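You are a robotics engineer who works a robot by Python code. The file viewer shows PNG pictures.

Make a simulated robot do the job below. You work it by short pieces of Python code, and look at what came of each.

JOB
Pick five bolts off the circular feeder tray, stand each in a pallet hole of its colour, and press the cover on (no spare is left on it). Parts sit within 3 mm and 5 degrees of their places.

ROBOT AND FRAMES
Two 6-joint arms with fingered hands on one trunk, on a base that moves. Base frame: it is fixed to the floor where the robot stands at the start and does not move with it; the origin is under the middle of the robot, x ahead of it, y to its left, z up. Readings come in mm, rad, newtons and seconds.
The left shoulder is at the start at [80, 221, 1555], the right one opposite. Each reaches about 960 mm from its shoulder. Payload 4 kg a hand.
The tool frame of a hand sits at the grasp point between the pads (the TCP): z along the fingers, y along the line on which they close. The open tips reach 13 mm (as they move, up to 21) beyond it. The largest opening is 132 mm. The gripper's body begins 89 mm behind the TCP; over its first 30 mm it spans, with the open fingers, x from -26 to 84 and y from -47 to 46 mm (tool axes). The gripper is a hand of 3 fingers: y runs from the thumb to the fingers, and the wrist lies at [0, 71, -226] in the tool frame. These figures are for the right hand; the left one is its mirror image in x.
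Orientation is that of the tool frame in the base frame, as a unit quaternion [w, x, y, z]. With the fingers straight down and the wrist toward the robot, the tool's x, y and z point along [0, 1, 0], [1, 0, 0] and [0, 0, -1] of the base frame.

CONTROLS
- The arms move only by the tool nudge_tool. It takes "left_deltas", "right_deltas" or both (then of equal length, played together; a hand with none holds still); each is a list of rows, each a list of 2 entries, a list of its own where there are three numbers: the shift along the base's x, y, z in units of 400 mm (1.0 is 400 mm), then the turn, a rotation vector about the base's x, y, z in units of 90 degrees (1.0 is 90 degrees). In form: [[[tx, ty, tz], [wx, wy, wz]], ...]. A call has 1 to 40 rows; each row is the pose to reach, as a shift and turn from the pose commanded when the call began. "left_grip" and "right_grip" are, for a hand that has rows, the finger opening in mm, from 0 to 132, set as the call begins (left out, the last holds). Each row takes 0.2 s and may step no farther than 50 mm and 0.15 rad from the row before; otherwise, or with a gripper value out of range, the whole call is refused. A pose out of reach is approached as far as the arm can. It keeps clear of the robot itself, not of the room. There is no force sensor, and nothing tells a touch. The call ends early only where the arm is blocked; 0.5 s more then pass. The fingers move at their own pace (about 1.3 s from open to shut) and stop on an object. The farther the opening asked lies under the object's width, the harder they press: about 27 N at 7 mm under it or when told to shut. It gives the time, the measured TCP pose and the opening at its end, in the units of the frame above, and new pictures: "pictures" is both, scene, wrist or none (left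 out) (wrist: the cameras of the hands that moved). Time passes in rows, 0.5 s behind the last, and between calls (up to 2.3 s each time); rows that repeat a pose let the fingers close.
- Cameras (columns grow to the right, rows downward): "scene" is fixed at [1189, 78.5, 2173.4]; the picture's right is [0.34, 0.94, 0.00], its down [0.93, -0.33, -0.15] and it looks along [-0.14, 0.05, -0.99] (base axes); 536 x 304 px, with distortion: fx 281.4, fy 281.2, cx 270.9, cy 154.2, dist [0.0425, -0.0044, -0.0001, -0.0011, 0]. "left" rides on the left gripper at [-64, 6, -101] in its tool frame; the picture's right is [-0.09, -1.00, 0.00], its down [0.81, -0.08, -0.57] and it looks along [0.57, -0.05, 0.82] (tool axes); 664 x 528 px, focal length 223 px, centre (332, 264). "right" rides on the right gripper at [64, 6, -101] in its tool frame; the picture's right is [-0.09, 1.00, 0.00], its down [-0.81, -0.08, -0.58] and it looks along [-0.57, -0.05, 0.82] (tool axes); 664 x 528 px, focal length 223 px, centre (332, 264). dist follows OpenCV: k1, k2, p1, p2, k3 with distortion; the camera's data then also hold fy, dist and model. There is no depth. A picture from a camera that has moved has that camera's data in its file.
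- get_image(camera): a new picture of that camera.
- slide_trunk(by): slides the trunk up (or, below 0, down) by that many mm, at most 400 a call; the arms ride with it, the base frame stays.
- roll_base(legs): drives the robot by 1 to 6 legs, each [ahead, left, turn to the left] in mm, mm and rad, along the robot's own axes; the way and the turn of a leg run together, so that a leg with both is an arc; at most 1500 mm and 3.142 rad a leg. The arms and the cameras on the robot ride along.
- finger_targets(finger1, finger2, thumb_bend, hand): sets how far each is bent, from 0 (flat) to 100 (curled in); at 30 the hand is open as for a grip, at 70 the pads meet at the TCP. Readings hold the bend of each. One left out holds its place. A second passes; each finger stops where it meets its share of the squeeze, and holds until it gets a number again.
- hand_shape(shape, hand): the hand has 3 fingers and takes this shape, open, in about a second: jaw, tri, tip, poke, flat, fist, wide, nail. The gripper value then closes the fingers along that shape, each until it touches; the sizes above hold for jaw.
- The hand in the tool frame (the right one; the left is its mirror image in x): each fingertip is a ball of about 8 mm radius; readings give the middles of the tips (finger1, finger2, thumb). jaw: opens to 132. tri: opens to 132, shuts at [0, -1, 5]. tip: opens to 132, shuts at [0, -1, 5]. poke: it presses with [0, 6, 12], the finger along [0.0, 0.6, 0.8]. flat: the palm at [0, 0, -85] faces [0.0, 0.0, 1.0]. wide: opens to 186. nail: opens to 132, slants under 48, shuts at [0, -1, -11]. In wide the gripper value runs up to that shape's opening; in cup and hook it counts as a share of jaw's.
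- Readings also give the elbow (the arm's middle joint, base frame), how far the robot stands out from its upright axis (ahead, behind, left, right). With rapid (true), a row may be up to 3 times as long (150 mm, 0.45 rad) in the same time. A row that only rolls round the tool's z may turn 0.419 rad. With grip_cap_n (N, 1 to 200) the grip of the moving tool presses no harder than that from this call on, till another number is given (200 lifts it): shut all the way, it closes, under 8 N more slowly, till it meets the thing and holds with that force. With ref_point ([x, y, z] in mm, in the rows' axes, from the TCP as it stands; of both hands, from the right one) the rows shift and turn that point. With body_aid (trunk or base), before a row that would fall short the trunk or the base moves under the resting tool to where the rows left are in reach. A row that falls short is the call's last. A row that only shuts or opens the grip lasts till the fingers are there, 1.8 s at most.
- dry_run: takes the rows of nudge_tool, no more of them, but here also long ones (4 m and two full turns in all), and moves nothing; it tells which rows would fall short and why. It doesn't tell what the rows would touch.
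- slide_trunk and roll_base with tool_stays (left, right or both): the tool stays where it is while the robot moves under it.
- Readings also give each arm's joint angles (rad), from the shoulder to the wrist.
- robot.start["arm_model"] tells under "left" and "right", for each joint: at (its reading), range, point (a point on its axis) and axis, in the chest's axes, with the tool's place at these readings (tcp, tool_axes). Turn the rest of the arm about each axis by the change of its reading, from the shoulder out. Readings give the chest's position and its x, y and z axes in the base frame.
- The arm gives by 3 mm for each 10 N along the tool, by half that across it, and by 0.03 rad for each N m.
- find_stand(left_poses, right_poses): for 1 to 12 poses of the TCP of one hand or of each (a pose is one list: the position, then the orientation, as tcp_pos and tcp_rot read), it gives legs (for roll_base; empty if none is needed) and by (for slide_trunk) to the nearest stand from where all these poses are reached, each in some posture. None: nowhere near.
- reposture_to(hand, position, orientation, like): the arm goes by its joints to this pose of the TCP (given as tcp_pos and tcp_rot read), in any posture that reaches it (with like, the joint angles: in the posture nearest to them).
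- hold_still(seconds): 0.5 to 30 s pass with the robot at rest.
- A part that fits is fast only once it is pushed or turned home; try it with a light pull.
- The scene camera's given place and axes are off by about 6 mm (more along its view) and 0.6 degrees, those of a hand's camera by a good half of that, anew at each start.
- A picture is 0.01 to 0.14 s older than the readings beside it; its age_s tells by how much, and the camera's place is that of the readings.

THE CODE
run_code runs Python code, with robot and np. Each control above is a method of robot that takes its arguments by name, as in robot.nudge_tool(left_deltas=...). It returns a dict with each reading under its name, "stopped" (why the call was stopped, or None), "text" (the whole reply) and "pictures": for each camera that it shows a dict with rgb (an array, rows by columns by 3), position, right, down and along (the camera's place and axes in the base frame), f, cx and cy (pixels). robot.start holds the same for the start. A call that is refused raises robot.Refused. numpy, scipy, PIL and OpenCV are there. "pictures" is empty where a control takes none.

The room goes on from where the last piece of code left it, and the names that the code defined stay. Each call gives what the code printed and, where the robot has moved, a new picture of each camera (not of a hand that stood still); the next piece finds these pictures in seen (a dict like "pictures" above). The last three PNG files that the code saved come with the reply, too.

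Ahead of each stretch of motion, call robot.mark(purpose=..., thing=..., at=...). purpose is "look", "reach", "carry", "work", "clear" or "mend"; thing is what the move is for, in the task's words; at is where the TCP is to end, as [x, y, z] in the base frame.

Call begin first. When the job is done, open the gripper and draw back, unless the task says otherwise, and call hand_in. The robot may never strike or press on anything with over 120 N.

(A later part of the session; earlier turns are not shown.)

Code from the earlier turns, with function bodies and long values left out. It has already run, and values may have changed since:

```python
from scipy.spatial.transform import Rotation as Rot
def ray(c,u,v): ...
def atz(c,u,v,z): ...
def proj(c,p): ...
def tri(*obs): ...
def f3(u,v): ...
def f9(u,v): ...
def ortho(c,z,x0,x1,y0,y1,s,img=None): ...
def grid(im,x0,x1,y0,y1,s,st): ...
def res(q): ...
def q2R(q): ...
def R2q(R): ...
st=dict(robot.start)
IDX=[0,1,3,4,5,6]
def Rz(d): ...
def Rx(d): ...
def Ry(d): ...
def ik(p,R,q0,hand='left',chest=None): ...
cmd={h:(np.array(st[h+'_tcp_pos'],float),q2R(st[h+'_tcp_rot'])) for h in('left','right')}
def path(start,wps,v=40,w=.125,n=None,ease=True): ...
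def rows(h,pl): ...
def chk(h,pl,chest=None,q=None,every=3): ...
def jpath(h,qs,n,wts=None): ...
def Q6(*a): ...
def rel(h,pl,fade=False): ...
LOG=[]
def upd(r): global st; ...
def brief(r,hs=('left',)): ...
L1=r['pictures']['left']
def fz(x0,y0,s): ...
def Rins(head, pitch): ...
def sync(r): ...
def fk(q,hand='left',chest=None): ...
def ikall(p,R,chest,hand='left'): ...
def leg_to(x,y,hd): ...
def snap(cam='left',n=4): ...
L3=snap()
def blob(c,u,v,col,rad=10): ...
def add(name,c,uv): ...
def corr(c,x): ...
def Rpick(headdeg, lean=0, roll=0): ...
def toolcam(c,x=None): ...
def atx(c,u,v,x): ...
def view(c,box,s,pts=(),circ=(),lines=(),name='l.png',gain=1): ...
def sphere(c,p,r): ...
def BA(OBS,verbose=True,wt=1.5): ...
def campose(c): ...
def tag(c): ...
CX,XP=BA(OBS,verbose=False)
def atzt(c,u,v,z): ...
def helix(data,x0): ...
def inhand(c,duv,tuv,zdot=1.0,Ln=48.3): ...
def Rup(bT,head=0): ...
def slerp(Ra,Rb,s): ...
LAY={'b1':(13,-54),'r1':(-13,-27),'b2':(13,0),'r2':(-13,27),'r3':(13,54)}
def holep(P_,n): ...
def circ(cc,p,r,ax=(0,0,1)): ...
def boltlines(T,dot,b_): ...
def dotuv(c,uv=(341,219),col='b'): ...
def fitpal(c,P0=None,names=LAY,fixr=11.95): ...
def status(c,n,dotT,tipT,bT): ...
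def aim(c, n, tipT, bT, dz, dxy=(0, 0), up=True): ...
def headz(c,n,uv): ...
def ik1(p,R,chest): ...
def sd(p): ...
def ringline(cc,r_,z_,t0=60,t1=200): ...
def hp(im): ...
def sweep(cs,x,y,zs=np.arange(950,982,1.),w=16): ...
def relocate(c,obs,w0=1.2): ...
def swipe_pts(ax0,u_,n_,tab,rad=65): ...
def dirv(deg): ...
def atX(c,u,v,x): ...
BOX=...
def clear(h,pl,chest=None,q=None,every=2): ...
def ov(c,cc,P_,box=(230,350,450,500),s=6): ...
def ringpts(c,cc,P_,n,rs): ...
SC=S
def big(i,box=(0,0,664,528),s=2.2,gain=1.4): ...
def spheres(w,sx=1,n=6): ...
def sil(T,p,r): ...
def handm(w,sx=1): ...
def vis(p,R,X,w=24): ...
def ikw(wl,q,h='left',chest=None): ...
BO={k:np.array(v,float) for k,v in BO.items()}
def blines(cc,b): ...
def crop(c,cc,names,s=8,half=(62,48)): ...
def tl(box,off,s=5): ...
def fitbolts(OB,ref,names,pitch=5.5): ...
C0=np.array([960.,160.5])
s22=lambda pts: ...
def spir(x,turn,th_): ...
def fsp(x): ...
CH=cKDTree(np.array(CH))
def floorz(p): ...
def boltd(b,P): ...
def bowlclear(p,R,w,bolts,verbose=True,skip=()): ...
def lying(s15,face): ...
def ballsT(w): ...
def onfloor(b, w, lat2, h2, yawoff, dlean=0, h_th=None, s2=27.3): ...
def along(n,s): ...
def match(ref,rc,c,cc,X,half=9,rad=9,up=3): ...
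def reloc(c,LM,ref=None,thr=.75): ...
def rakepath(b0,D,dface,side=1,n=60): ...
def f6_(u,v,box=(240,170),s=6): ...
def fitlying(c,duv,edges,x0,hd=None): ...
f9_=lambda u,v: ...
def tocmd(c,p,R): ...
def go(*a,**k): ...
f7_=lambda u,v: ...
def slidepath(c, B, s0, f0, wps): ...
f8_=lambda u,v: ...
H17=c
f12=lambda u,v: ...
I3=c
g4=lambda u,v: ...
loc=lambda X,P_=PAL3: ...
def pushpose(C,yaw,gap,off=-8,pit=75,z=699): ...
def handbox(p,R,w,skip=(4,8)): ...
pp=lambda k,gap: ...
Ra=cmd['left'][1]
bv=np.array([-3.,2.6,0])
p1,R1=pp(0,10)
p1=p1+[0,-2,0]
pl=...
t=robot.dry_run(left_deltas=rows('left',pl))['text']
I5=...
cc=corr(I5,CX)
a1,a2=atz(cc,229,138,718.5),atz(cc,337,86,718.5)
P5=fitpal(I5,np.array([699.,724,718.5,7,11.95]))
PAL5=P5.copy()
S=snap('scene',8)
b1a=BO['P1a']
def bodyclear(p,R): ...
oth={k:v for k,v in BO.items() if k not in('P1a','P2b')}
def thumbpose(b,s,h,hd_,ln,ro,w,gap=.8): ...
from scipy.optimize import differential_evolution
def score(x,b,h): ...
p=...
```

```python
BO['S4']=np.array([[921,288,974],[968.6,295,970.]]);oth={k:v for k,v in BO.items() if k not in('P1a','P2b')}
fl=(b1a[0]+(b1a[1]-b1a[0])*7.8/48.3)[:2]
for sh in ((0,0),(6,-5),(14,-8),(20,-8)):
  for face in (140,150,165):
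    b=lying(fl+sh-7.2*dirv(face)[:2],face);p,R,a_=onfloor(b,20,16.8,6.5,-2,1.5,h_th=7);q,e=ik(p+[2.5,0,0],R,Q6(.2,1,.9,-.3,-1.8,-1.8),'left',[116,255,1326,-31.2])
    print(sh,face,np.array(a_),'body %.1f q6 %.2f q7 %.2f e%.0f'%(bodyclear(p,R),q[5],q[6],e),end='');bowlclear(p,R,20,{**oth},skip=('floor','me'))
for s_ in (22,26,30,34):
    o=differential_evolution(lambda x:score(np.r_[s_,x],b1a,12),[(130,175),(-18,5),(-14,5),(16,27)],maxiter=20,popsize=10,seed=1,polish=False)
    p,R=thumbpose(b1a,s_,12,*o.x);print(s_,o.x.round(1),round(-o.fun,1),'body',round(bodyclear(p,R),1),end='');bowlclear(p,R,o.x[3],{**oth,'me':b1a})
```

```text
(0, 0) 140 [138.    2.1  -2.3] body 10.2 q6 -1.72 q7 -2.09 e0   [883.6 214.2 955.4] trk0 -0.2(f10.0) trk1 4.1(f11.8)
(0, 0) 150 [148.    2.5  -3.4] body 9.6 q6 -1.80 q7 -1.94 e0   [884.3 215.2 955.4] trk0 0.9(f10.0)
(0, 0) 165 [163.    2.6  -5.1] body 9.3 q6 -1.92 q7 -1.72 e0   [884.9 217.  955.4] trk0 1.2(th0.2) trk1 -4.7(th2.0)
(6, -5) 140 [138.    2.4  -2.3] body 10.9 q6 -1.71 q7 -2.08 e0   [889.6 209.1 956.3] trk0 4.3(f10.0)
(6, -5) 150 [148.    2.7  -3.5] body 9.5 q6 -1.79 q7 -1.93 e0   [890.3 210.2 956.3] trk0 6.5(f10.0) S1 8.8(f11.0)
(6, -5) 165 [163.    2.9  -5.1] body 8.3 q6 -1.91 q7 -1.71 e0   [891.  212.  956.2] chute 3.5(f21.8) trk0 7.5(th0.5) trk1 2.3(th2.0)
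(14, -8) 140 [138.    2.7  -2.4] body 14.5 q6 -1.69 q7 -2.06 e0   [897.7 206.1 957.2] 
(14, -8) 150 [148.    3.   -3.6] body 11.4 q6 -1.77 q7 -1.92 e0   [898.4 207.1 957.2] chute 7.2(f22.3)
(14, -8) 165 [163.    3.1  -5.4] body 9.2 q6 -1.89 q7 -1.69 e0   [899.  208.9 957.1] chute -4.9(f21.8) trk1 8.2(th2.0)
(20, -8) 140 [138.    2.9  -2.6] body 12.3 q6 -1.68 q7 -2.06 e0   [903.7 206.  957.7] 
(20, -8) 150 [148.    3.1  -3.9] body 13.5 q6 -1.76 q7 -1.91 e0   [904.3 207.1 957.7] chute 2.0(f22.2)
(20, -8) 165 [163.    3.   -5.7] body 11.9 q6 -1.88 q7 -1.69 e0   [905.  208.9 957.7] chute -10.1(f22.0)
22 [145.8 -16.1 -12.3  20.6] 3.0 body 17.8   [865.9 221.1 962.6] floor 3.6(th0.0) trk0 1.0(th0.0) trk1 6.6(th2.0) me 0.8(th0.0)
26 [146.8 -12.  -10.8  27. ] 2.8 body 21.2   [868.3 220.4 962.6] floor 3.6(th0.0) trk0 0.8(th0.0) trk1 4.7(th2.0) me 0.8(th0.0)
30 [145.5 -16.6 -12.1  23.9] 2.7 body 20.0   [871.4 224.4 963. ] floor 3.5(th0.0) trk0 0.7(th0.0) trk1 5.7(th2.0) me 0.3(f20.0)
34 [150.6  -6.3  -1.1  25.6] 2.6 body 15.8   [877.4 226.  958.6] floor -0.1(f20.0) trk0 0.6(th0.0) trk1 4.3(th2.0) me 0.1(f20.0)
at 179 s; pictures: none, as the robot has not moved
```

```python
pS,RS=thumbpose(b1a,28,12,147,-12,-8,26);bowlclear(pS,RS,26,{**oth,'me':b1a});print(bodyclear(pS,RS))
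OFF=np.array([2.3,-.3,-.8])
q0=np.array(st['left_joint angles']);p0,Ra=cmd['left']
qa=ikw([(p0+[-9,3,14],Ra),(p0+[-8,10,110],Rz(-12)@Ra)],q0)
qc=ikw([(pS+[3,8,130],Rpick(158,-12,-4)),(pS+OFF+[0,0,26],RS)],Q6(.2,.8,1.3,-.3,-1.8,-1.8))
qb=Q6(1.05,.2,1.95,.35,-1.65,-.25);print(fk(qb)[0],fk(qb)[1].round(2))
qb2=Q6(.5,.55,1.85,-.1,-1.75,-1.2);print(fk(qb2)[0],fk(qb2)[1].round(2))
pl,Q=jpath('left',[q0]+qa+[qb,qb2]+qc,30,wts=[.25,.9,3.2,2.4,1.3,.9]);pl=rel('left',pl,fade=True)
q=clear('left',pl,every=1)
t=robot.dry_run(left_deltas=rows('left',pl))['text'];print(t[:200])
```

```text
[870.2 222.4 961.4] floor 3.5(th0.0) trk0 0.8(th0.0) trk1 5.5(th2.0) me 0.8(th0.0)
18.866153240129456
[651. 704. 703.] [ 1.42  0.19  1.37  0.71 -1.71  1.08] 0.0
[652. 711. 799.] [ 1.43  0.24  1.57  0.73 -2.01  1.09] 7.8
[ 873.  230. 1091.] [ 0.16  1.1   0.9  -0.78 -2.01 -2.08] 41.8
[873. 222. 987.] [ 0.16  0.89  1.07 -0.64 -1.96 -2.08] 0.0
[855.72 602.79 992.33] [[-0.09  0.27  0.96]
 [ 0.98  0.18  0.04]
 [-0.16  0.95 -0.28]]
[ 940.22  312.29 1096.64] [[ 0.73 -0.15  0.67]
 [ 0.35 -0.76 -0.55]
 [ 0.59  0.63 -0.5 ]]
left step load 1.260155789437362
0 [659. 702. 719.] [ 1.41  0.2   1.4   0.71 -1.75  1.09] 0.0 arm 27 10 39 hand 5 10
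1 [659. 705. 780.] [ 1.41  0.24  1.52  0.72 -1.96  1.09] 0.0 arm 55 10 39 hand 12 10
2 [679. 718. 822.] [ 1.4   0.24  1.64  0.71 -1.97  1.03] 0.0 arm 79 10 39 hand 15 10
3 [704. 724. 847.] [ 1.37  0.24  1.71  0.68 -1.92  0.91] 0.0 arm 87 10 39 hand 23 10
4 [729. 725. 871.] [ 1.34  0.23  1.75  0.65 -1.88  0.79] 0.0 arm 93 10 39 hand 31 10
5 [752. 722. 894.] [ 1.31  0.23  1.8   0.61 -1.84  0.65] 0.0 arm 98 10 39 hand 38 10
6 [774. 715. 916.] [ 1.27  0.22  1.83  0.57 -1.79  0.52] 0.0 arm 102 10 39 hand 46 10
7 [795. 703. 937.] [ 1.23  0.22  1.86  0.54 -1.75  0.38] 0.0 arm 107 10 39 hand 52 10
8 [813. 687. 956.] [ 1.2   0.21  1.89  0.5  -1.71  0.24] 0.0 arm 110 0 39 hand 55 11
9 [829. 667. 972.] [ 1.15  0.21  1.91  0.45 -1.68  0.1 ] 0.0 arm 110 0 39 hand 52 11
10 [844. 643. 984.] [ 1.11  0.2   1.93  0.41 -1.65 -0.04] 0.0 arm 109 0 39 hand 51 11
11 [856. 614. 990.] [ 1.06  0.2   1.94  0.37 -1.64 -0.19] 0.0 arm 107 0 39 hand 52 11
12 [866. 582. 991.] [ 1.01  0.21  1.94  0.32 -1.64 -0.32] 0.0 arm 106 0 39 hand 51 11
13 [879. 546. 996.] [ 0.94  0.23  1.93  0.27 -1.64 -0.45] 0.0 arm 112 0 39 hand 58 11
14 [ 894.  507. 1007.] [ 0.87  0.26  1.93  0.22 -1.65 -0.57] 0.0 arm 120 5 39 hand 71 18
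15 [ 909.  466. 1022.] [ 0.8   0.31  1.92  0.17 -1.67 -0.69] 0.0 arm 102 18 39 hand 54 18
16 [ 922.  425. 1040.] [ 0.72  0.36  1.9   0.11 -1.68 -0.81] 0.0 arm 90 18 39 hand 35 18
17 [ 932.  385. 1058.] [ 0.65  0.42  1.88  0.05 -1.7  -0.93] 0.0 arm 92 18 39 hand 34 18
18 [ 939.  347. 1077.] [ 0.57  0.49  1.86 -0.02 -1.72 -1.06] 0.0 arm 108 18 39 hand 52 18
19 [ 942.  313. 1095.] [ 0.5   0.55  1.84 -0.1  -1.74 -1.19] 0.0 arm 94 2 19 hand 68 19
20 [ 948.  288. 1095.] [ 0.44  0.62  1.77 -0.19 -1.77 -1.33] 0.0 arm 74 2 17 hand 64 19
21 [ 954.  272. 1085.] [ 0.39  0.7   1.65 -0.28 -1.81 -1.46] 0.0 arm 57 2 16 hand 61 19
22 [ 955.  259. 1074.] [ 0.34  0.77  1.52 -0.37 -1.84 -1.58] 0.0 arm 43 2 14 hand 61 19
23 [ 951.  249. 1067.] [ 0.3   0.85  1.39 -0.46 -1.88 -1.69] 0.0 arm 34 2 13 hand 66 19
24 [ 944.  241. 1064.] [ 0.26  0.92  1.25 -0.55 -1.91 -1.8 ] 0.0 arm 32 2 11 hand 74 19
25 [ 932.  235. 1065.] [ 0.22  0.99  1.12 -0.64 -1.95 -1.91] 0.0 arm 36 9 9 hand 87 19
26 [ 917.  230. 1073.] [ 0.18  1.06  0.98 -0.73 -1.98 -2.01] 0.0 arm 48 9 9 hand 104 19
27 [ 898.  228. 1054.] [ 0.16  1.06  0.92 -0.76 -2.   -2.07] 0.0 arm 43 9 9 hand 89 19
28 [ 882.  225. 1009.] [ 0.16  0.95  1.   -0.69 -1.98 -2.08] 0.0 arm 13 9 11 hand 50 19
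29 [873. 222. 987.] [ 0.16  0.89  1.07 -0.64 -1.96 -2.08] 0.0 arm -1 2 13 hand 41 19
left hand would fall short: row 20, 21, 22, 23, 24, 25, 26, 27, 28, 29, 30 (row 20: joint 5 at its end (1 is at the shoulder); short by 33.0 mm and 5.219 rad; another posture of the arm reaches the la
at 179 s; pictures: scene
```

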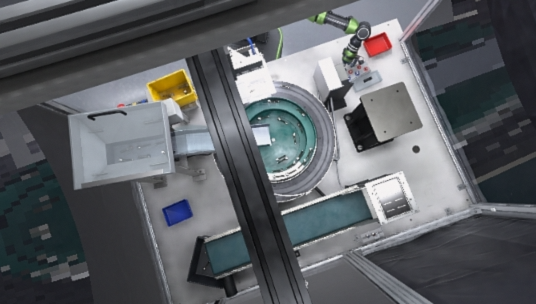

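```python
def rows(h,pl):
    p0,Rr0=cmd[h];out=[];prev=np.zeros(3)
    for p,R in pl:
        v=Rot.from_matrix(R@Rr0.T).as_rotvec();a=np.linalg.norm(v)
        if a>1e-6:
            v2=v*(1-2*np.pi/a)
            if np.linalg.norm(v2-prev)<np.linalg.norm(v-prev): v=v2
        prev=v;out.append([((p-p0)/400).tolist(),(v/(np.pi/2)).tolist()])
    return out
bF=lying(fl-7.2*dirv(148)[:2],148);pF,RF,a_=onfloor(bF,22,17.8,6.5,-2,1.5,h_th=7)
for cz in (1326,1370,1400,1430):
    print(cz);ch=[116,255,cz,-31.2]
    clear('left',[(pS+[0,0,90],RS),(pS,RS),(pF,RF),(pF+[0,0,70],RF)],chest=ch,q=Q6(.2,.8,1.1,-.6,-1.8,-2),every=1)
```

```text
1326
0 [ 870.  222. 1051.] [ 0.16  0.97  1.1  -0.68 -2.01 -2.17] 15.6 arm 17 9 11 hand 79 19
1 [870. 222. 961.] [ 0.16  0.86  1.05 -0.63 -1.92 -2.05] 0.0 arm -11 2 14 hand 26 1
2 [884. 215. 955.] [ 0.15  0.71  1.31 -0.64 -1.79 -1.97] 0.0 arm -29 2 17 hand 4 1
3 [ 884.  215. 1025.] [ 0.15  0.8   1.38 -0.66 -1.91 -2.07] 0.0 arm -17 2 14 hand 53 1
1370
0 [ 870.  222. 1051.] [ 0.16  0.9   1.11 -0.66 -2.   -2.11] 0.0 arm 39 9 12 hand 79 19
1 [870. 222. 961.] [ 0.16  0.83  0.98 -0.61 -1.84 -1.98] 0.0 arm 13 9 14 hand 26 1
2 [884. 215. 955.] [ 0.15  0.68  1.25 -0.63 -1.71 -1.91] 0.0 arm -21 2 17 hand 4 1
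3 [ 884.  215. 1025.] [ 0.15  0.74  1.34 -0.65 -1.84 -2.01] 0.0 arm 2 9 15 hand 53 1
1400
0 [ 870.  222. 1051.] [ 0.16  0.87  1.07 -0.64 -1.95 -2.07] 0.0 arm 57 9 12 hand 79 19
1 [870. 222. 961.] [ 0.16  0.82  0.91 -0.6  -1.77 -1.94] 0.0 arm 32 9 15 hand 26 1
2 [884. 215. 955.] [ 0.15  0.66  1.2  -0.62 -1.65 -1.87] 0.0 arm -6 2 18 hand 4 1
3 [ 884.  215. 1025.] [ 0.15  0.71  1.31 -0.64 -1.78 -1.97] 0.0 arm 17 9 15 hand 53 1
1430
0 [ 870.  222. 1051.] [ 0.16  0.85  1.03 -0.62 -1.9  -2.03] 0.0 arm 76 9 13 hand 79 19
1 [870. 222. 961.] [ 0.16  0.82  0.83 -0.59 -1.7  -1.89] 0.0 arm 53 9 16 hand 26 1
2 [884. 215. 955.] [ 0.15  0.64  1.13 -0.62 -1.58 -1.82] 0.0 arm 9 9 18 hand 4 1
3 [ 884.  215. 1025.] [ 0.15  0.68  1.27 -0.63 -1.73 -1.93] 0.0 arm 33 9 16 hand 53 1
at 179 s; pictures: none, as the robot has not moved
```

```python
ch=[116,255,1450,-31.2]
clear('left',[(pS+[0,0,90],RS),(pS,RS),(pF,RF),(pF+[0,0,70],RF)],chest=ch,q=Q6(.2,.8,1.1,-.6,-1.8,-2),every=1)
p0,Ra=cmd['left']
robot.mark(purpose='clear',thing='pallet',at=[645,710,830])
r=go(pl=[(p0+[-7,2,2],Ra),(p0+[-13,6,14],Ra)],pictures=None)
z0=st['chest position'][2];r=robot.slide_trunk(by=125);upd(r);LOG.append(r)
dz=st['chest position'][2]-z0;print(dz,r['stopped'])
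for h_ in('left','right'): cmd[h_]=(cmd[h_][0]+[0,0,dz],cmd[h_][1])
brief(r)
```

```text
0 [ 870.  222. 1051.] [ 0.16  0.84  1.   -0.62 -1.86 -2.  ] 0.0 arm 89 9 14 hand 79 19
1 [870. 222. 961.] [ 0.16  0.83  0.75 -0.59 -1.65 -1.85] 0.0 arm 69 9 17 hand 26 1
2 [884. 215. 955.] [ 0.15  0.64  1.08 -0.62 -1.54 -1.79] 0.0 arm 21 9 18 hand 4 1
3 [ 884.  215. 1025.] [ 0.15  0.67  1.23 -0.63 -1.69 -1.9 ] 0.0 arm 45 9 17 hand 53 1
t 179.7 stopped None chest [115.9, 255.5, 1325.8] [112.8, 256.3, -0.545]
left [643.9 708.7 702.6] err [-3.1  2.1 -0.8] rot err deg [-0.06  0.02  0.01] w 25.4 q [1.452, 0.18, 0.0, 1.388, 0.709, -1.737, 1.061] tips [[-11.8, 20.7, -11.5], [11.7, 21.6, -11.4], [0.3, -22.3, -10.5]]
124.79999999999995 None
t 181.9 stopped None chest [115.9, 255.9, 1450.6] [112.8, 256.3, -0.545]
left [643.4 707.8 828.5] err [-3.6  1.2  0.3] rot err deg [-0.08  0.13  0.01] w 25.4 q [1.452, 0.182, 0.0, 1.389, 0.709, -1.737, 1.063] tips [[-11.8, 20.7, -11.5], [11.7, 21.6, -11.4], [0.3, -22.3, -10.5]]
at 182 s; pictures: scene, right, left
```

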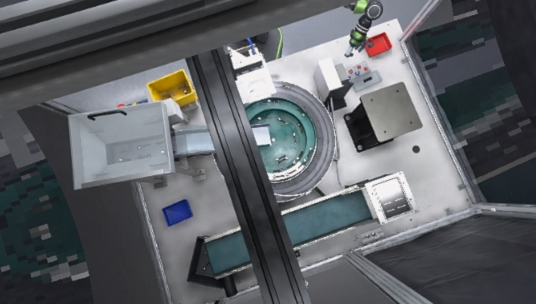

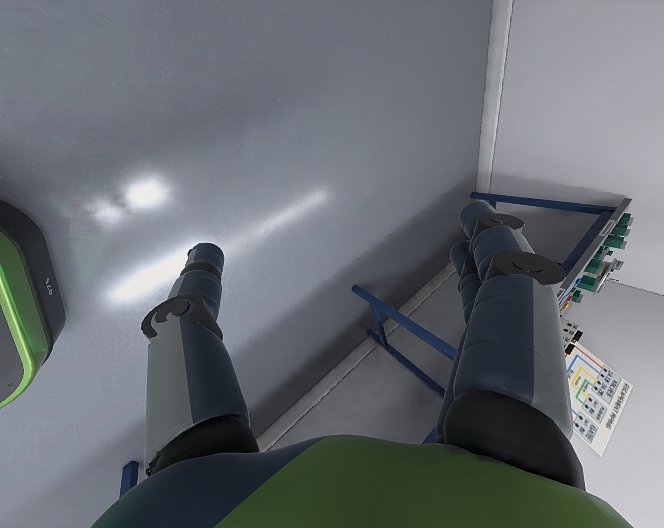

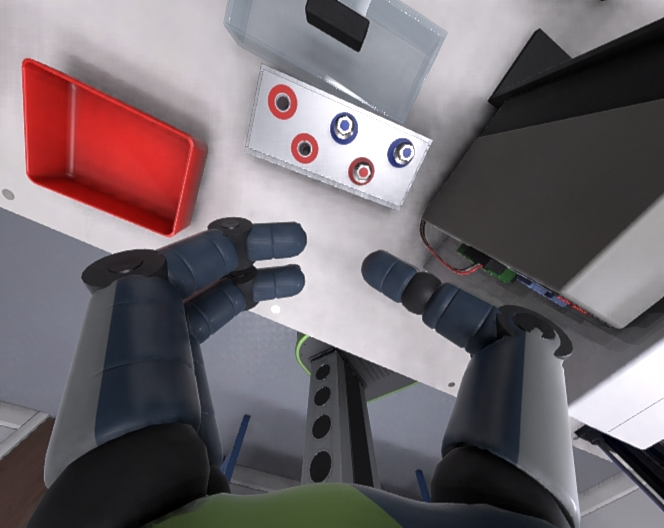

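```python
I6=tag(snap('left',8));P6=fitpal(I6,P5)
print('bin corner',tri((I6['cc'],194,138),(I3['cc'],117,289)),[atz(I6['cc'],194,138,z).round() for z in(730,738)],[atz(I6['cc'],175,234,z).round() for z in(730,738)])
view(I6,(160,0,460,240),4,name='l.png')
q0=np.array(st['left_joint angles']);p0,Ra=cmd['left']
qa=[q0+Q6(-.02,.02,.2,0,-.12,-.12)];print(fk(qa[0])[0])
qc=ikw([(pS+[5,12,115],Rpick(158,-14,-4)),(pS+OFF+[0,0,26],RS)],Q6(.2,.8,1.0,-.5,-1.8,-1.8))
qb=Q6(1.0,.25,1.75,.3,-1.75,-.3);print(fk(qb)[0])
qb2=Q6(.5,.55,1.5,-.15,-1.75,-1.15);print(fk(qb2)[0])
pl,Q=jpath('left',[q0]+qa+[qb,qb2]+qc,28,wts=[.8,3.0,2.4,1.6,.9]);pl=rel('left',pl,fade=True)
q=clear('left',pl,every=2)
t=robot.dry_run(left_deltas=rows('left',pl))['text'];print(t[:200])
```

```text
pallet [699.37 731.69 718.32   8.99  11.92   9.57   0.06] n {'b1': 46, 'r1': 61, 'b2': 56, 'r2': 72, 'r3': 72} rms 0.07
bin corner (array([641.6, 846.5, 712.1]), [0.9, 0.9]) [array([645., 837., 730.]), array([646., 832., 738.])] [array([557., 830., 730.]), array([561., 826., 738.])]
[674.41 728.31 915.04]
[ 875.  234. 1076.] [ 0.17  0.91  0.91 -0.69 -1.96 -1.89] 0.0
[873. 222. 987.] [ 0.16  0.83  0.82 -0.59 -1.7  -1.89] 0.0
[ 861.67  577.84 1033.46]
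[ 944.32  325.81 1071.18]
left step load 1.2149557774832904
0 [656. 715. 855.] [ 1.43  0.19  1.44  0.71 -1.76  1.04] 0.0 arm 114 10 39 hand 45 10
2 [701. 727. 932.] [ 1.39  0.21  1.61  0.69 -1.84  0.85] 0.0 arm 166 10 39 hand 103 10
4 [748. 717. 968.] [ 1.32  0.22  1.67  0.62 -1.81  0.59] 0.0 arm 176 10 39 hand 115 10
6 [791. 690. 994.] [ 1.23  0.23  1.7   0.53 -1.78  0.32] 0.0 arm 178 0 39 hand 117 11
8 [ 828.  650. 1015.] [ 1.13  0.23  1.73  0.44 -1.76  0.06] 0.0 arm 177 0 39 hand 111 11
10 [ 857.  598. 1028.] [ 1.03  0.25  1.74  0.33 -1.74 -0.2 ] 0.0 arm 162 5 39 hand 110 11
12 [ 881.  535. 1037.] [ 0.92  0.28  1.73  0.23 -1.74 -0.45] 0.0 arm 147 5 39 hand 109 18
14 [ 909.  465. 1048.] [ 0.78  0.35  1.68  0.12 -1.74 -0.68] 0.0 arm 135 18 39 hand 83 18
16 [ 934.  392. 1060.] [ 0.64  0.45  1.59 -0.01 -1.74 -0.91] 0.0 arm 123 18 39 hand 59 18
18 [ 946.  326. 1070.] [ 0.5   0.55  1.49 -0.15 -1.74 -1.14] 0.0 arm 115 19 39 hand 75 19
20 [ 941.  283. 1069.] [ 0.39  0.66  1.35 -0.31 -1.78 -1.38] 0.0 arm 100 9 15 hand 61 19
22 [ 921.  256. 1070.] [ 0.29  0.77  1.18 -0.48 -1.86 -1.61] 0.0 arm 97 9 13 hand 75 19
24 [ 890.  237. 1080.] [ 0.19  0.88  0.99 -0.65 -1.94 -1.83] 0.0 arm 110 9 13 hand 102 19
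26 [ 874.  228. 1009.] [ 0.16  0.86  0.82 -0.63 -1.77 -1.89] 0.0 arm 89 9 15 hand 46 19
27 [873. 222. 987.] [ 0.16  0.83  0.82 -0.59 -1.7  -1.89] 0.0 arm 77 9 16 hand 41 19
every row is in reach
left fingertips at the last pose, as now bent (base frame): [[852.0, 213.0, 1003.0], [872.0, 200.0, 998.0], [884.0, 243.0, 995.0]]
at 182 s; pictures: scene, l.png
```

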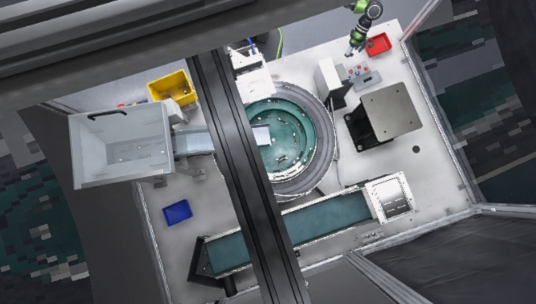

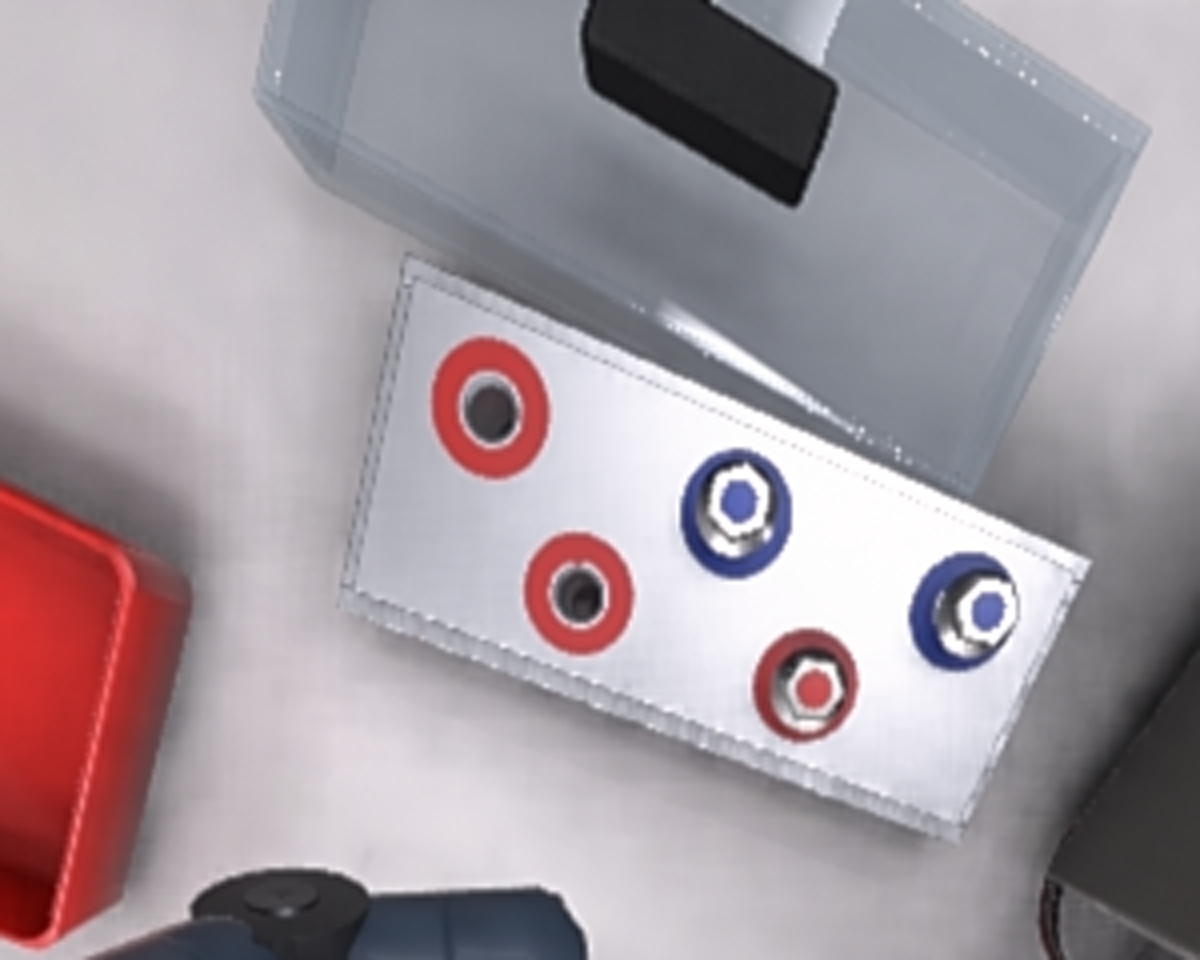

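```python
BOX[7]=((545,835,680),(645,968,722))
qb=Q6(1.0,.27,1.78,.3,-1.77,-.3);qb2=Q6(.5,.58,1.5,-.15,-1.77,-1.15)
pl,Q=jpath('left',[q0]+qa+[qb,qb2]+qc,36,wts=[.8,3.0,2.4,1.6,.9]);pl=rel('left',pl,fade=True)
q=clear('left',pl,every=6)
t=robot.dry_run(left_deltas=rows('left',pl))['text'];print(t[:100])
if 'fall short' not in t:
    robot.mark(purpose='reach',thing='red bolt',at=(pS+[0,0,26]).round().tolist())
    r=go(pl=pl)
    c=tag(snap('left',8));J1=c;c['cc']=corr(c,CX)
    view(c,(0,0,664,528),2.2,name='l.png',gain=1.4,lines=sum([blines(c['cc'],BO[n]) for n in('P1a','S1','P2a','S4','P3a')],[]))
```

```text
left step load 0.9368279136692578
0 [654. 713. 849.] [ 1.43  0.19  1.43  0.71 -1.75  1.05] 0.0 arm 109 10 39 hand 40 10
6 [760. 714. 983.] [ 1.3   0.23  1.7   0.6  -1.81  0.53] 0.0 arm 186 10 39 hand 125 10
12 [ 848.  626. 1042.] [ 1.08  0.25  1.76  0.38 -1.76 -0.08] 0.0 arm 177 5 39 hand 125 11
18 [ 913.  478. 1070.] [ 0.8   0.36  1.71  0.14 -1.76 -0.65] 0.0 arm 153 5 39 hand 100 5
24 [ 954.  316. 1088.] [ 0.48  0.6   1.47 -0.17 -1.76 -1.19] 0.0 arm 115 9 9 hand 78 19
30 [ 909.  245. 1079.] [ 0.24  0.84  1.09 -0.57 -1.9  -1.72] 0.0 arm 104 9 13 hand 93 19
35 [873. 222. 987.] [ 0.16  0.83  0.82 -0.59 -1.7  -1.89] 0.0 arm 77 9 16 hand 41 19
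every row is in reach
left fingertips at the last pose, as now bent (base frame): [[852.0, 213.0, 10
t 189.1 stopped stopped in row 34 (left hand): the arm was blocked; the commanded pose is now the measured one chest [117.2, 254.8, 1448.9] [112.8, 256.4, -0.545]
left [ 890.4  239.5 1080.9] err [17.9 17.4 94.3] rot err deg [-0.37 -4.99 13.68] w 25.4 q [0.202, 0.85, 0.0, 1.072, -0.648, -1.969, -1.845] tips [[-11.8, 20.7, -11.5], [11.7, 21.6, -11.4], [0.3, -22.3, -10.5]]
time_s: 189.1
left_tcp_pos: [890.4, 239.5, 1080.9]
left_tcp_rot: [0.042, 0.983, -0.161, -0.072]
left_grip_width: 25.4
left_shape: nail
left_bend: [68.0, 68.0, 48.0]
left_fingertips: [[-11.8, 20.7, -11.5], [11.7, 21.6, -11.4], [0.3, -22.3, -10.5]]
left_joint angles: [0.202, 0.85, 0.0, 1.072, -0.648, -1.969, -1.845]
left_elbow: [588.8, 303.5, 1232.9]
right_tcp_pos: [100.2, -414.6, 854.3]
right_tcp_rot: [0.309, 0.946, -0.1, 0.012]
right_grip_width: 131.9
right_shape: jaw
right_bend: [30.0, 30.0, 30.0]
right_fingertips: [[11.8, 74.0, 4.8], [-11.4, 73.6, 5.0], [0.3, -75.5, 3.5]]
right_joint angles: [0.958, -0.051, 0.0, 1.751, 0.103, -1.749, 0.265]
right_elbow: [70.6, 7.5, 1071.3]
left joints allow a turn about the tool's z of: [1.396, 0.0]
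trunk travel left (down, up): [-702.0, 138.0]
robot x, y, heading: [112.8, 256.4, -0.545]
stands out: [768.0, 290.0, 472.0, 658.0]
chest position: [117.2, 254.8, 1448.9]
chest axes: [[0.8554, -0.5179, -0.002], [0.5179, 0.8554, -0.0005], [0.0019, -0.0006, 1.0]]
stopped in row 34 (left hand): the arm was blocked; the commanded pose is now the measured one
at 189 s; pictures: scene, left, l.png
```

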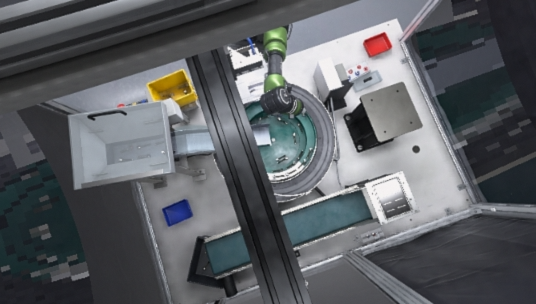

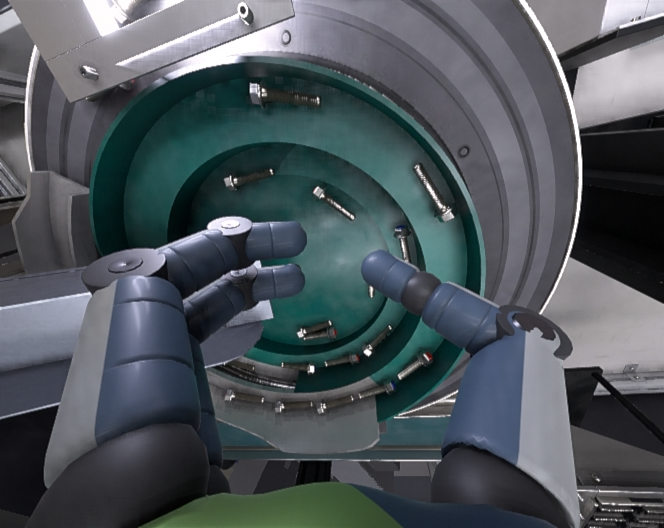

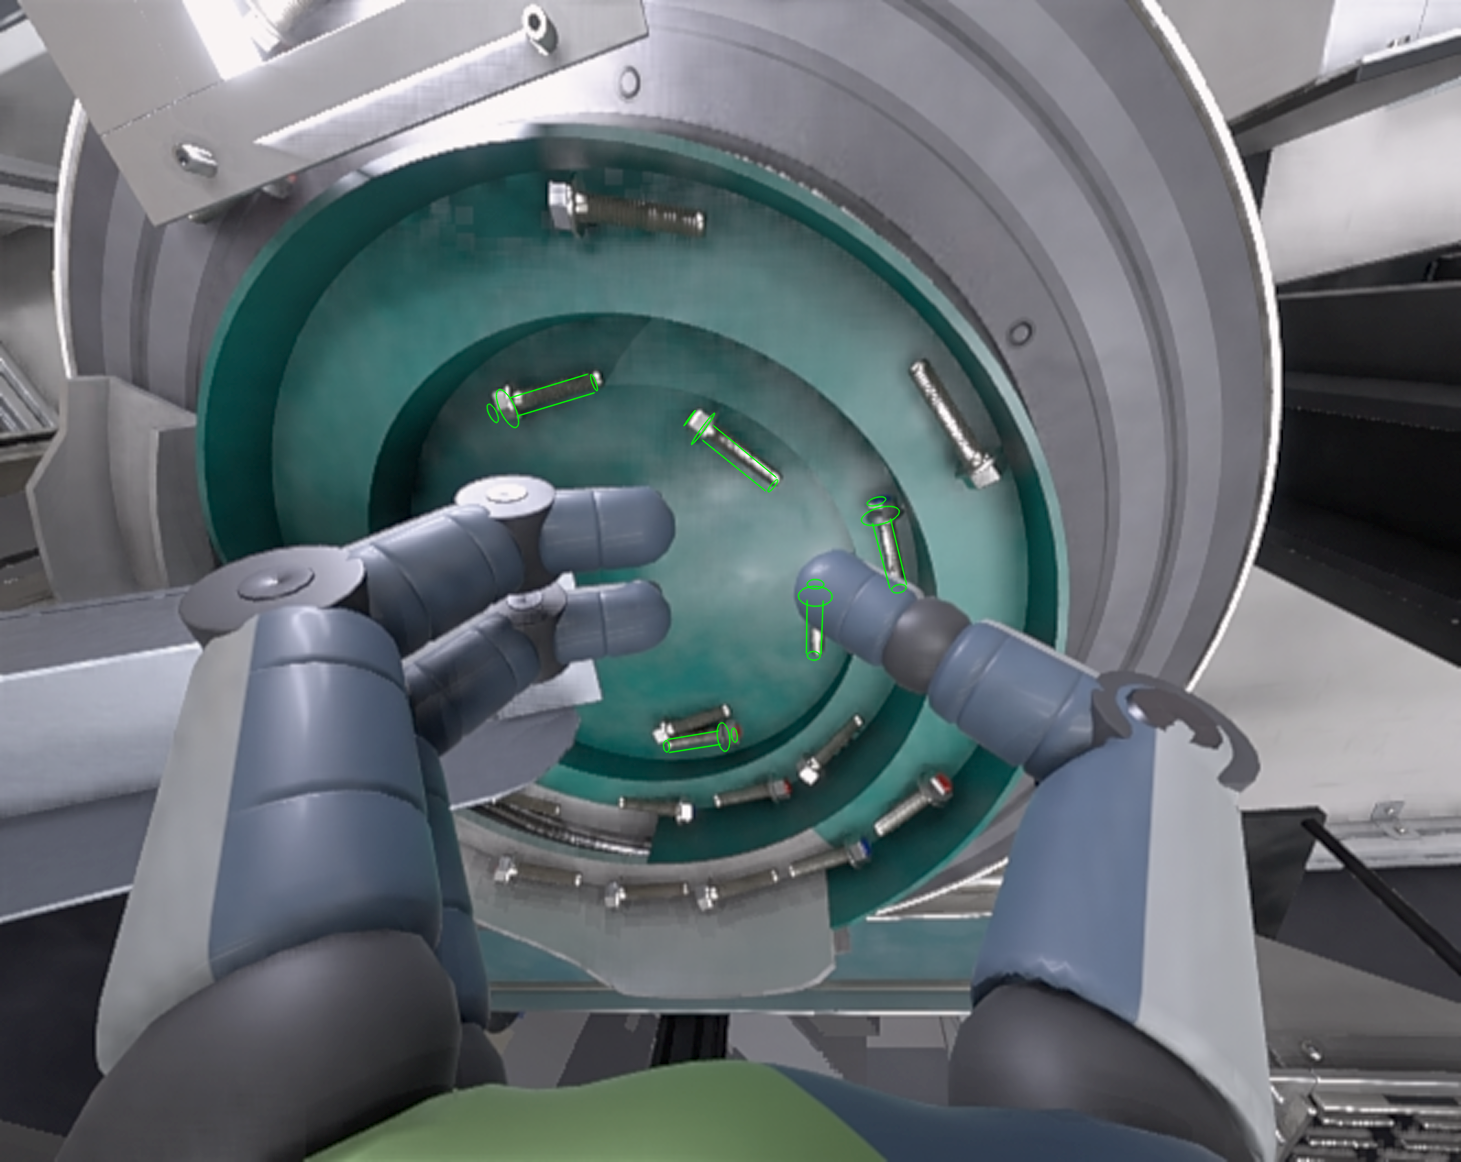

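```python
cmd['left']=(np.array(st['left_tcp_pos'],float),q2R(st['left_tcp_rot']))
allp=[('start',k,v) for k,v in robot.start['pictures'].items()]+[(r_['time_s'],k,v) for r_ in LOG if r_.get('pictures') for k,v in r_['pictures'].items()]
allp+=[(n,'g',v) for n,v in list(globals().items()) if isinstance(v,dict) and 'rgb' in v and 'along' in v]
for t_,k,v in allp:
    if v['rgb'].shape[0]<400: continue
    o=[]
    for z in(1150,1250,1350,1450):
        X=np.array([720,170,z]);d=(X-v['position'])@v['along'];uv=proj(v,X)[0]
        if d>30 and 0<uv[0]<664 and 0<uv[1]<528: o.append((z,uv.round().tolist()))
    if o: print(t_,k,np.round(v['position']),o)
S=snap('scene',10);q=np.array(st['left_joint angles']);pts=fk(q)[2];print([p.round() for p in pts])
view(S,(205,15,325,135),9,pts=[proj(S,p)[0] for p in pts[3:]]+[proj(S,[720,170,z])[0] for z in(1040,1250,1350)],name='s.png')
```

```text
6.1 left [ 670.  548. 1275.] [(1150, [464.0, 418.0])]
132.2 left [ 732.  249. 1250.] [(1150, [508.0, 405.0])]
L1 g [ 670.  548. 1275.] [(1150, [464.0, 418.0])]
T g [ -62.    6. -100.] [(1150, [296.0, 249.0]), (1250, [298.0, 241.0]), (1350, [299.0, 234.0]), (1450, [301.0, 228.0])]
L3 g [ 973.  376. 1275.] [(1150, [333.0, 414.0])]
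cL1 g [ 669.  544. 1275.] [(1150, [464.0, 417.0])]
cL3 g [ 970.  372. 1275.] [(1150, [332.0, 412.0])]
T4 g [ -62.    6. -100.] [(1150, [296.0, 249.0]), (1250, [298.0, 241.0]), (1350, [299.0, 234.0]), (1450, [301.0, 228.0])]
T7 g [ -62.    6. -100.] [(1150, [296.0, 249.0]), (1250, [298.0, 241.0]), (1350, [299.0, 234.0]), (1450, [301.0, 228.0])]
T12 g [ -62.    6. -100.] [(1150, [296.0, 249.0]), (1250, [298.0, 241.0]), (1350, [299.0, 234.0]), (1450, [301.0, 228.0])]
H1 g [ 732.  249. 1250.] [(1150, [508.0, 405.0])]
cc3 g [ 971.  374. 1273.] [(1150, [332.0, 413.0])]
cc1 g [ 669.  546. 1273.] [(1150, [464.0, 418.0])]
TC g [ -62.    6. -100.] [(1150, [296.0, 249.0]), (1250, [298.0, 241.0]), (1350, [299.0, 234.0]), (1450, [301.0, 228.0])]
[array([ 293.,  403., 1553.]), array([ 293.,  403., 1449.]), array([ 373.,  375., 1375.]), array([ 583.,  300., 1231.]), array([ 692.,  261., 1233.]), array([ 897.,  188., 1314.]), array([ 903.,  227., 1256.])]
at 189 s; pictures: s.png
```

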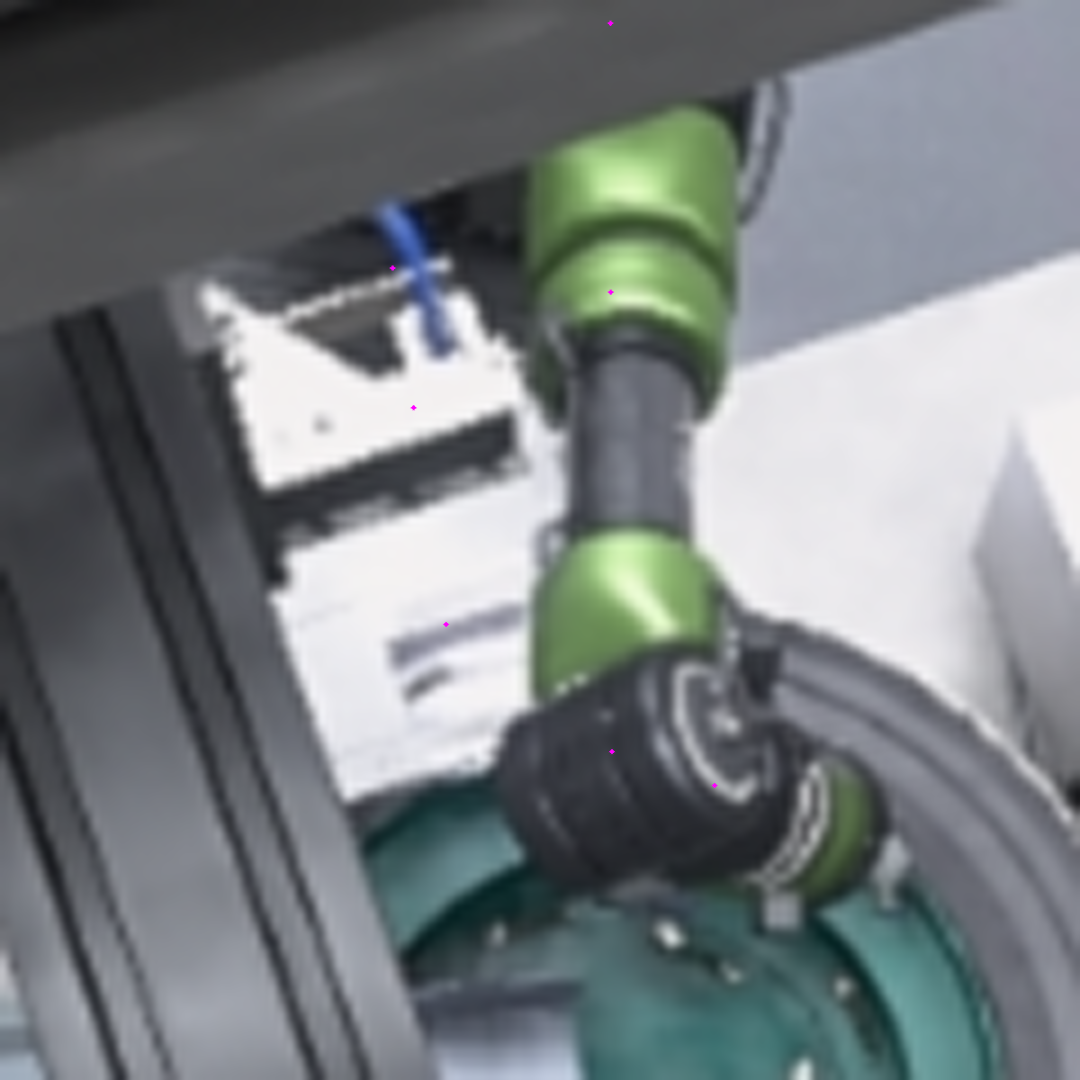

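```python
view(L3,(150,250,520,528),4,name='a.png',gain=1.3,pts=[proj(L3,[720,170,z])[0] for z in(1040,1150,1200,1250)]+[proj(L3,[562,46,z])[0] for z in(1040,1150,1250)])
print([k for k in r if k not in LOG[-3]]);q=q0
for i in range(27,36): q,e=ik(*pl[i],Q[i]);print(i+1,pl[i][0].round(),q[IDX].round(2),[p.round() for p in fk(q)[2][3:6:2]])
print(np.array(st['left_joint angles'])[IDX])
```

```text
['stopped in row 34 (left hand)']
28 [ 940.  272. 1079.] [ 0.36  0.72  1.3  -0.37 -1.83 -1.47] [array([ 564.,  351., 1192.]), array([ 882.,  290., 1308.])]
29 [ 931.  262. 1078.] [ 0.32  0.76  1.24 -0.43 -1.85 -1.55] [array([ 571.,  339., 1203.]), array([ 890.,  265., 1311.])]
30 [ 920.  253. 1078.] [ 0.28  0.8   1.17 -0.5  -1.88 -1.64] [array([ 578.,  326., 1215.]), array([ 896.,  239., 1313.])]
31 [ 909.  245. 1079.] [ 0.24  0.83  1.1  -0.57 -1.91 -1.73] [array([ 583.,  313., 1226.]), array([ 901.,  214., 1313.])]
32 [ 895.  239. 1081.] [ 0.21  0.87  1.03 -0.63 -1.94 -1.81] [array([ 587.,  300., 1238.]), array([ 904.,  188., 1312.])]
33 [ 879.  234. 1080.] [ 0.17  0.9   0.94 -0.69 -1.96 -1.89] [array([ 590.,  288., 1247.]), array([ 906.,  165., 1304.])]
34 [ 873.  233. 1039.] [ 0.17  0.88  0.86 -0.67 -1.88 -1.9 ] [array([ 585.,  287., 1241.]), array([ 904.,  160., 1262.])]
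35 [ 874.  227. 1004.] [ 0.16  0.84  0.84 -0.62 -1.76 -1.9 ] [array([ 578.,  289., 1229.]), array([ 897.,  162., 1230.])]
36 [873. 222. 987.] [ 0.16  0.82  0.83 -0.59 -1.71 -1.9 ] [array([ 573.,  291., 1223.]), array([ 892.,  163., 1215.])]
[ 0.2   0.85  1.07 -0.65 -1.97 -1.84]
at 189 s; pictures: a.png
```

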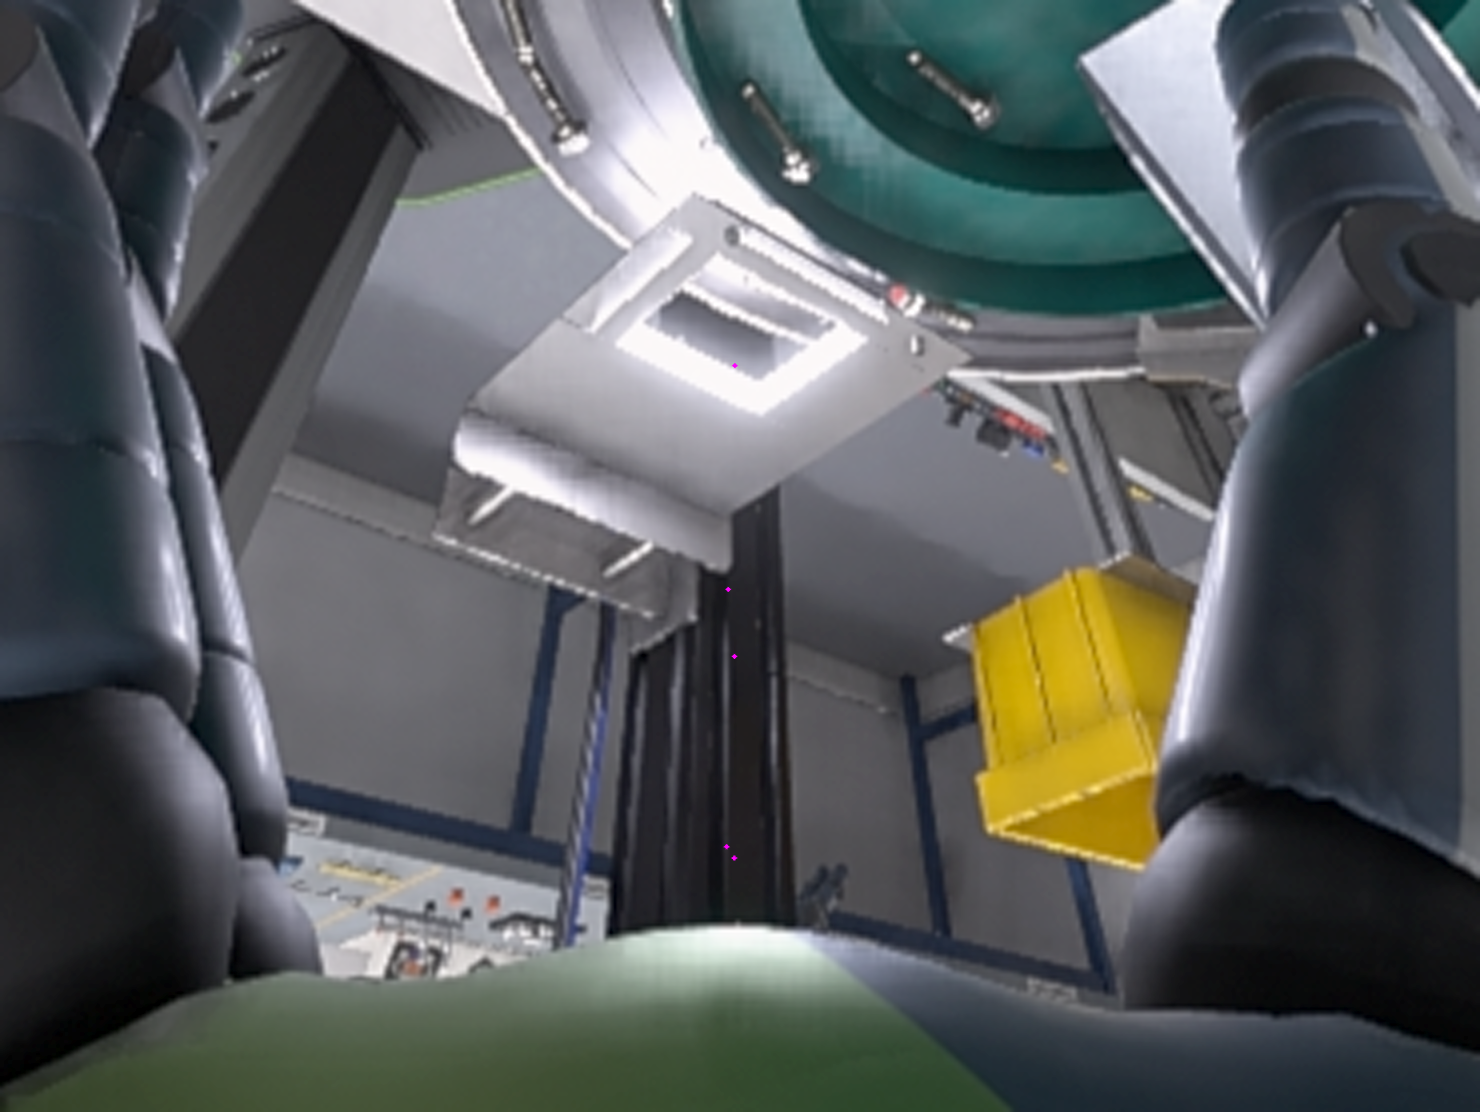

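```python
view(L1,(310,300,490,450),7,name='a.png',gain=1.3)
view(L3,(240,285,420,435),7,name='b.png',gain=1.3)
S0=robot.start['pictures']['scene'];im=view(SC,(215,25,295,105),13,name='s.png',gain=.6)
```

```text
at 189 s; pictures: a.png, b.png, s.png
```

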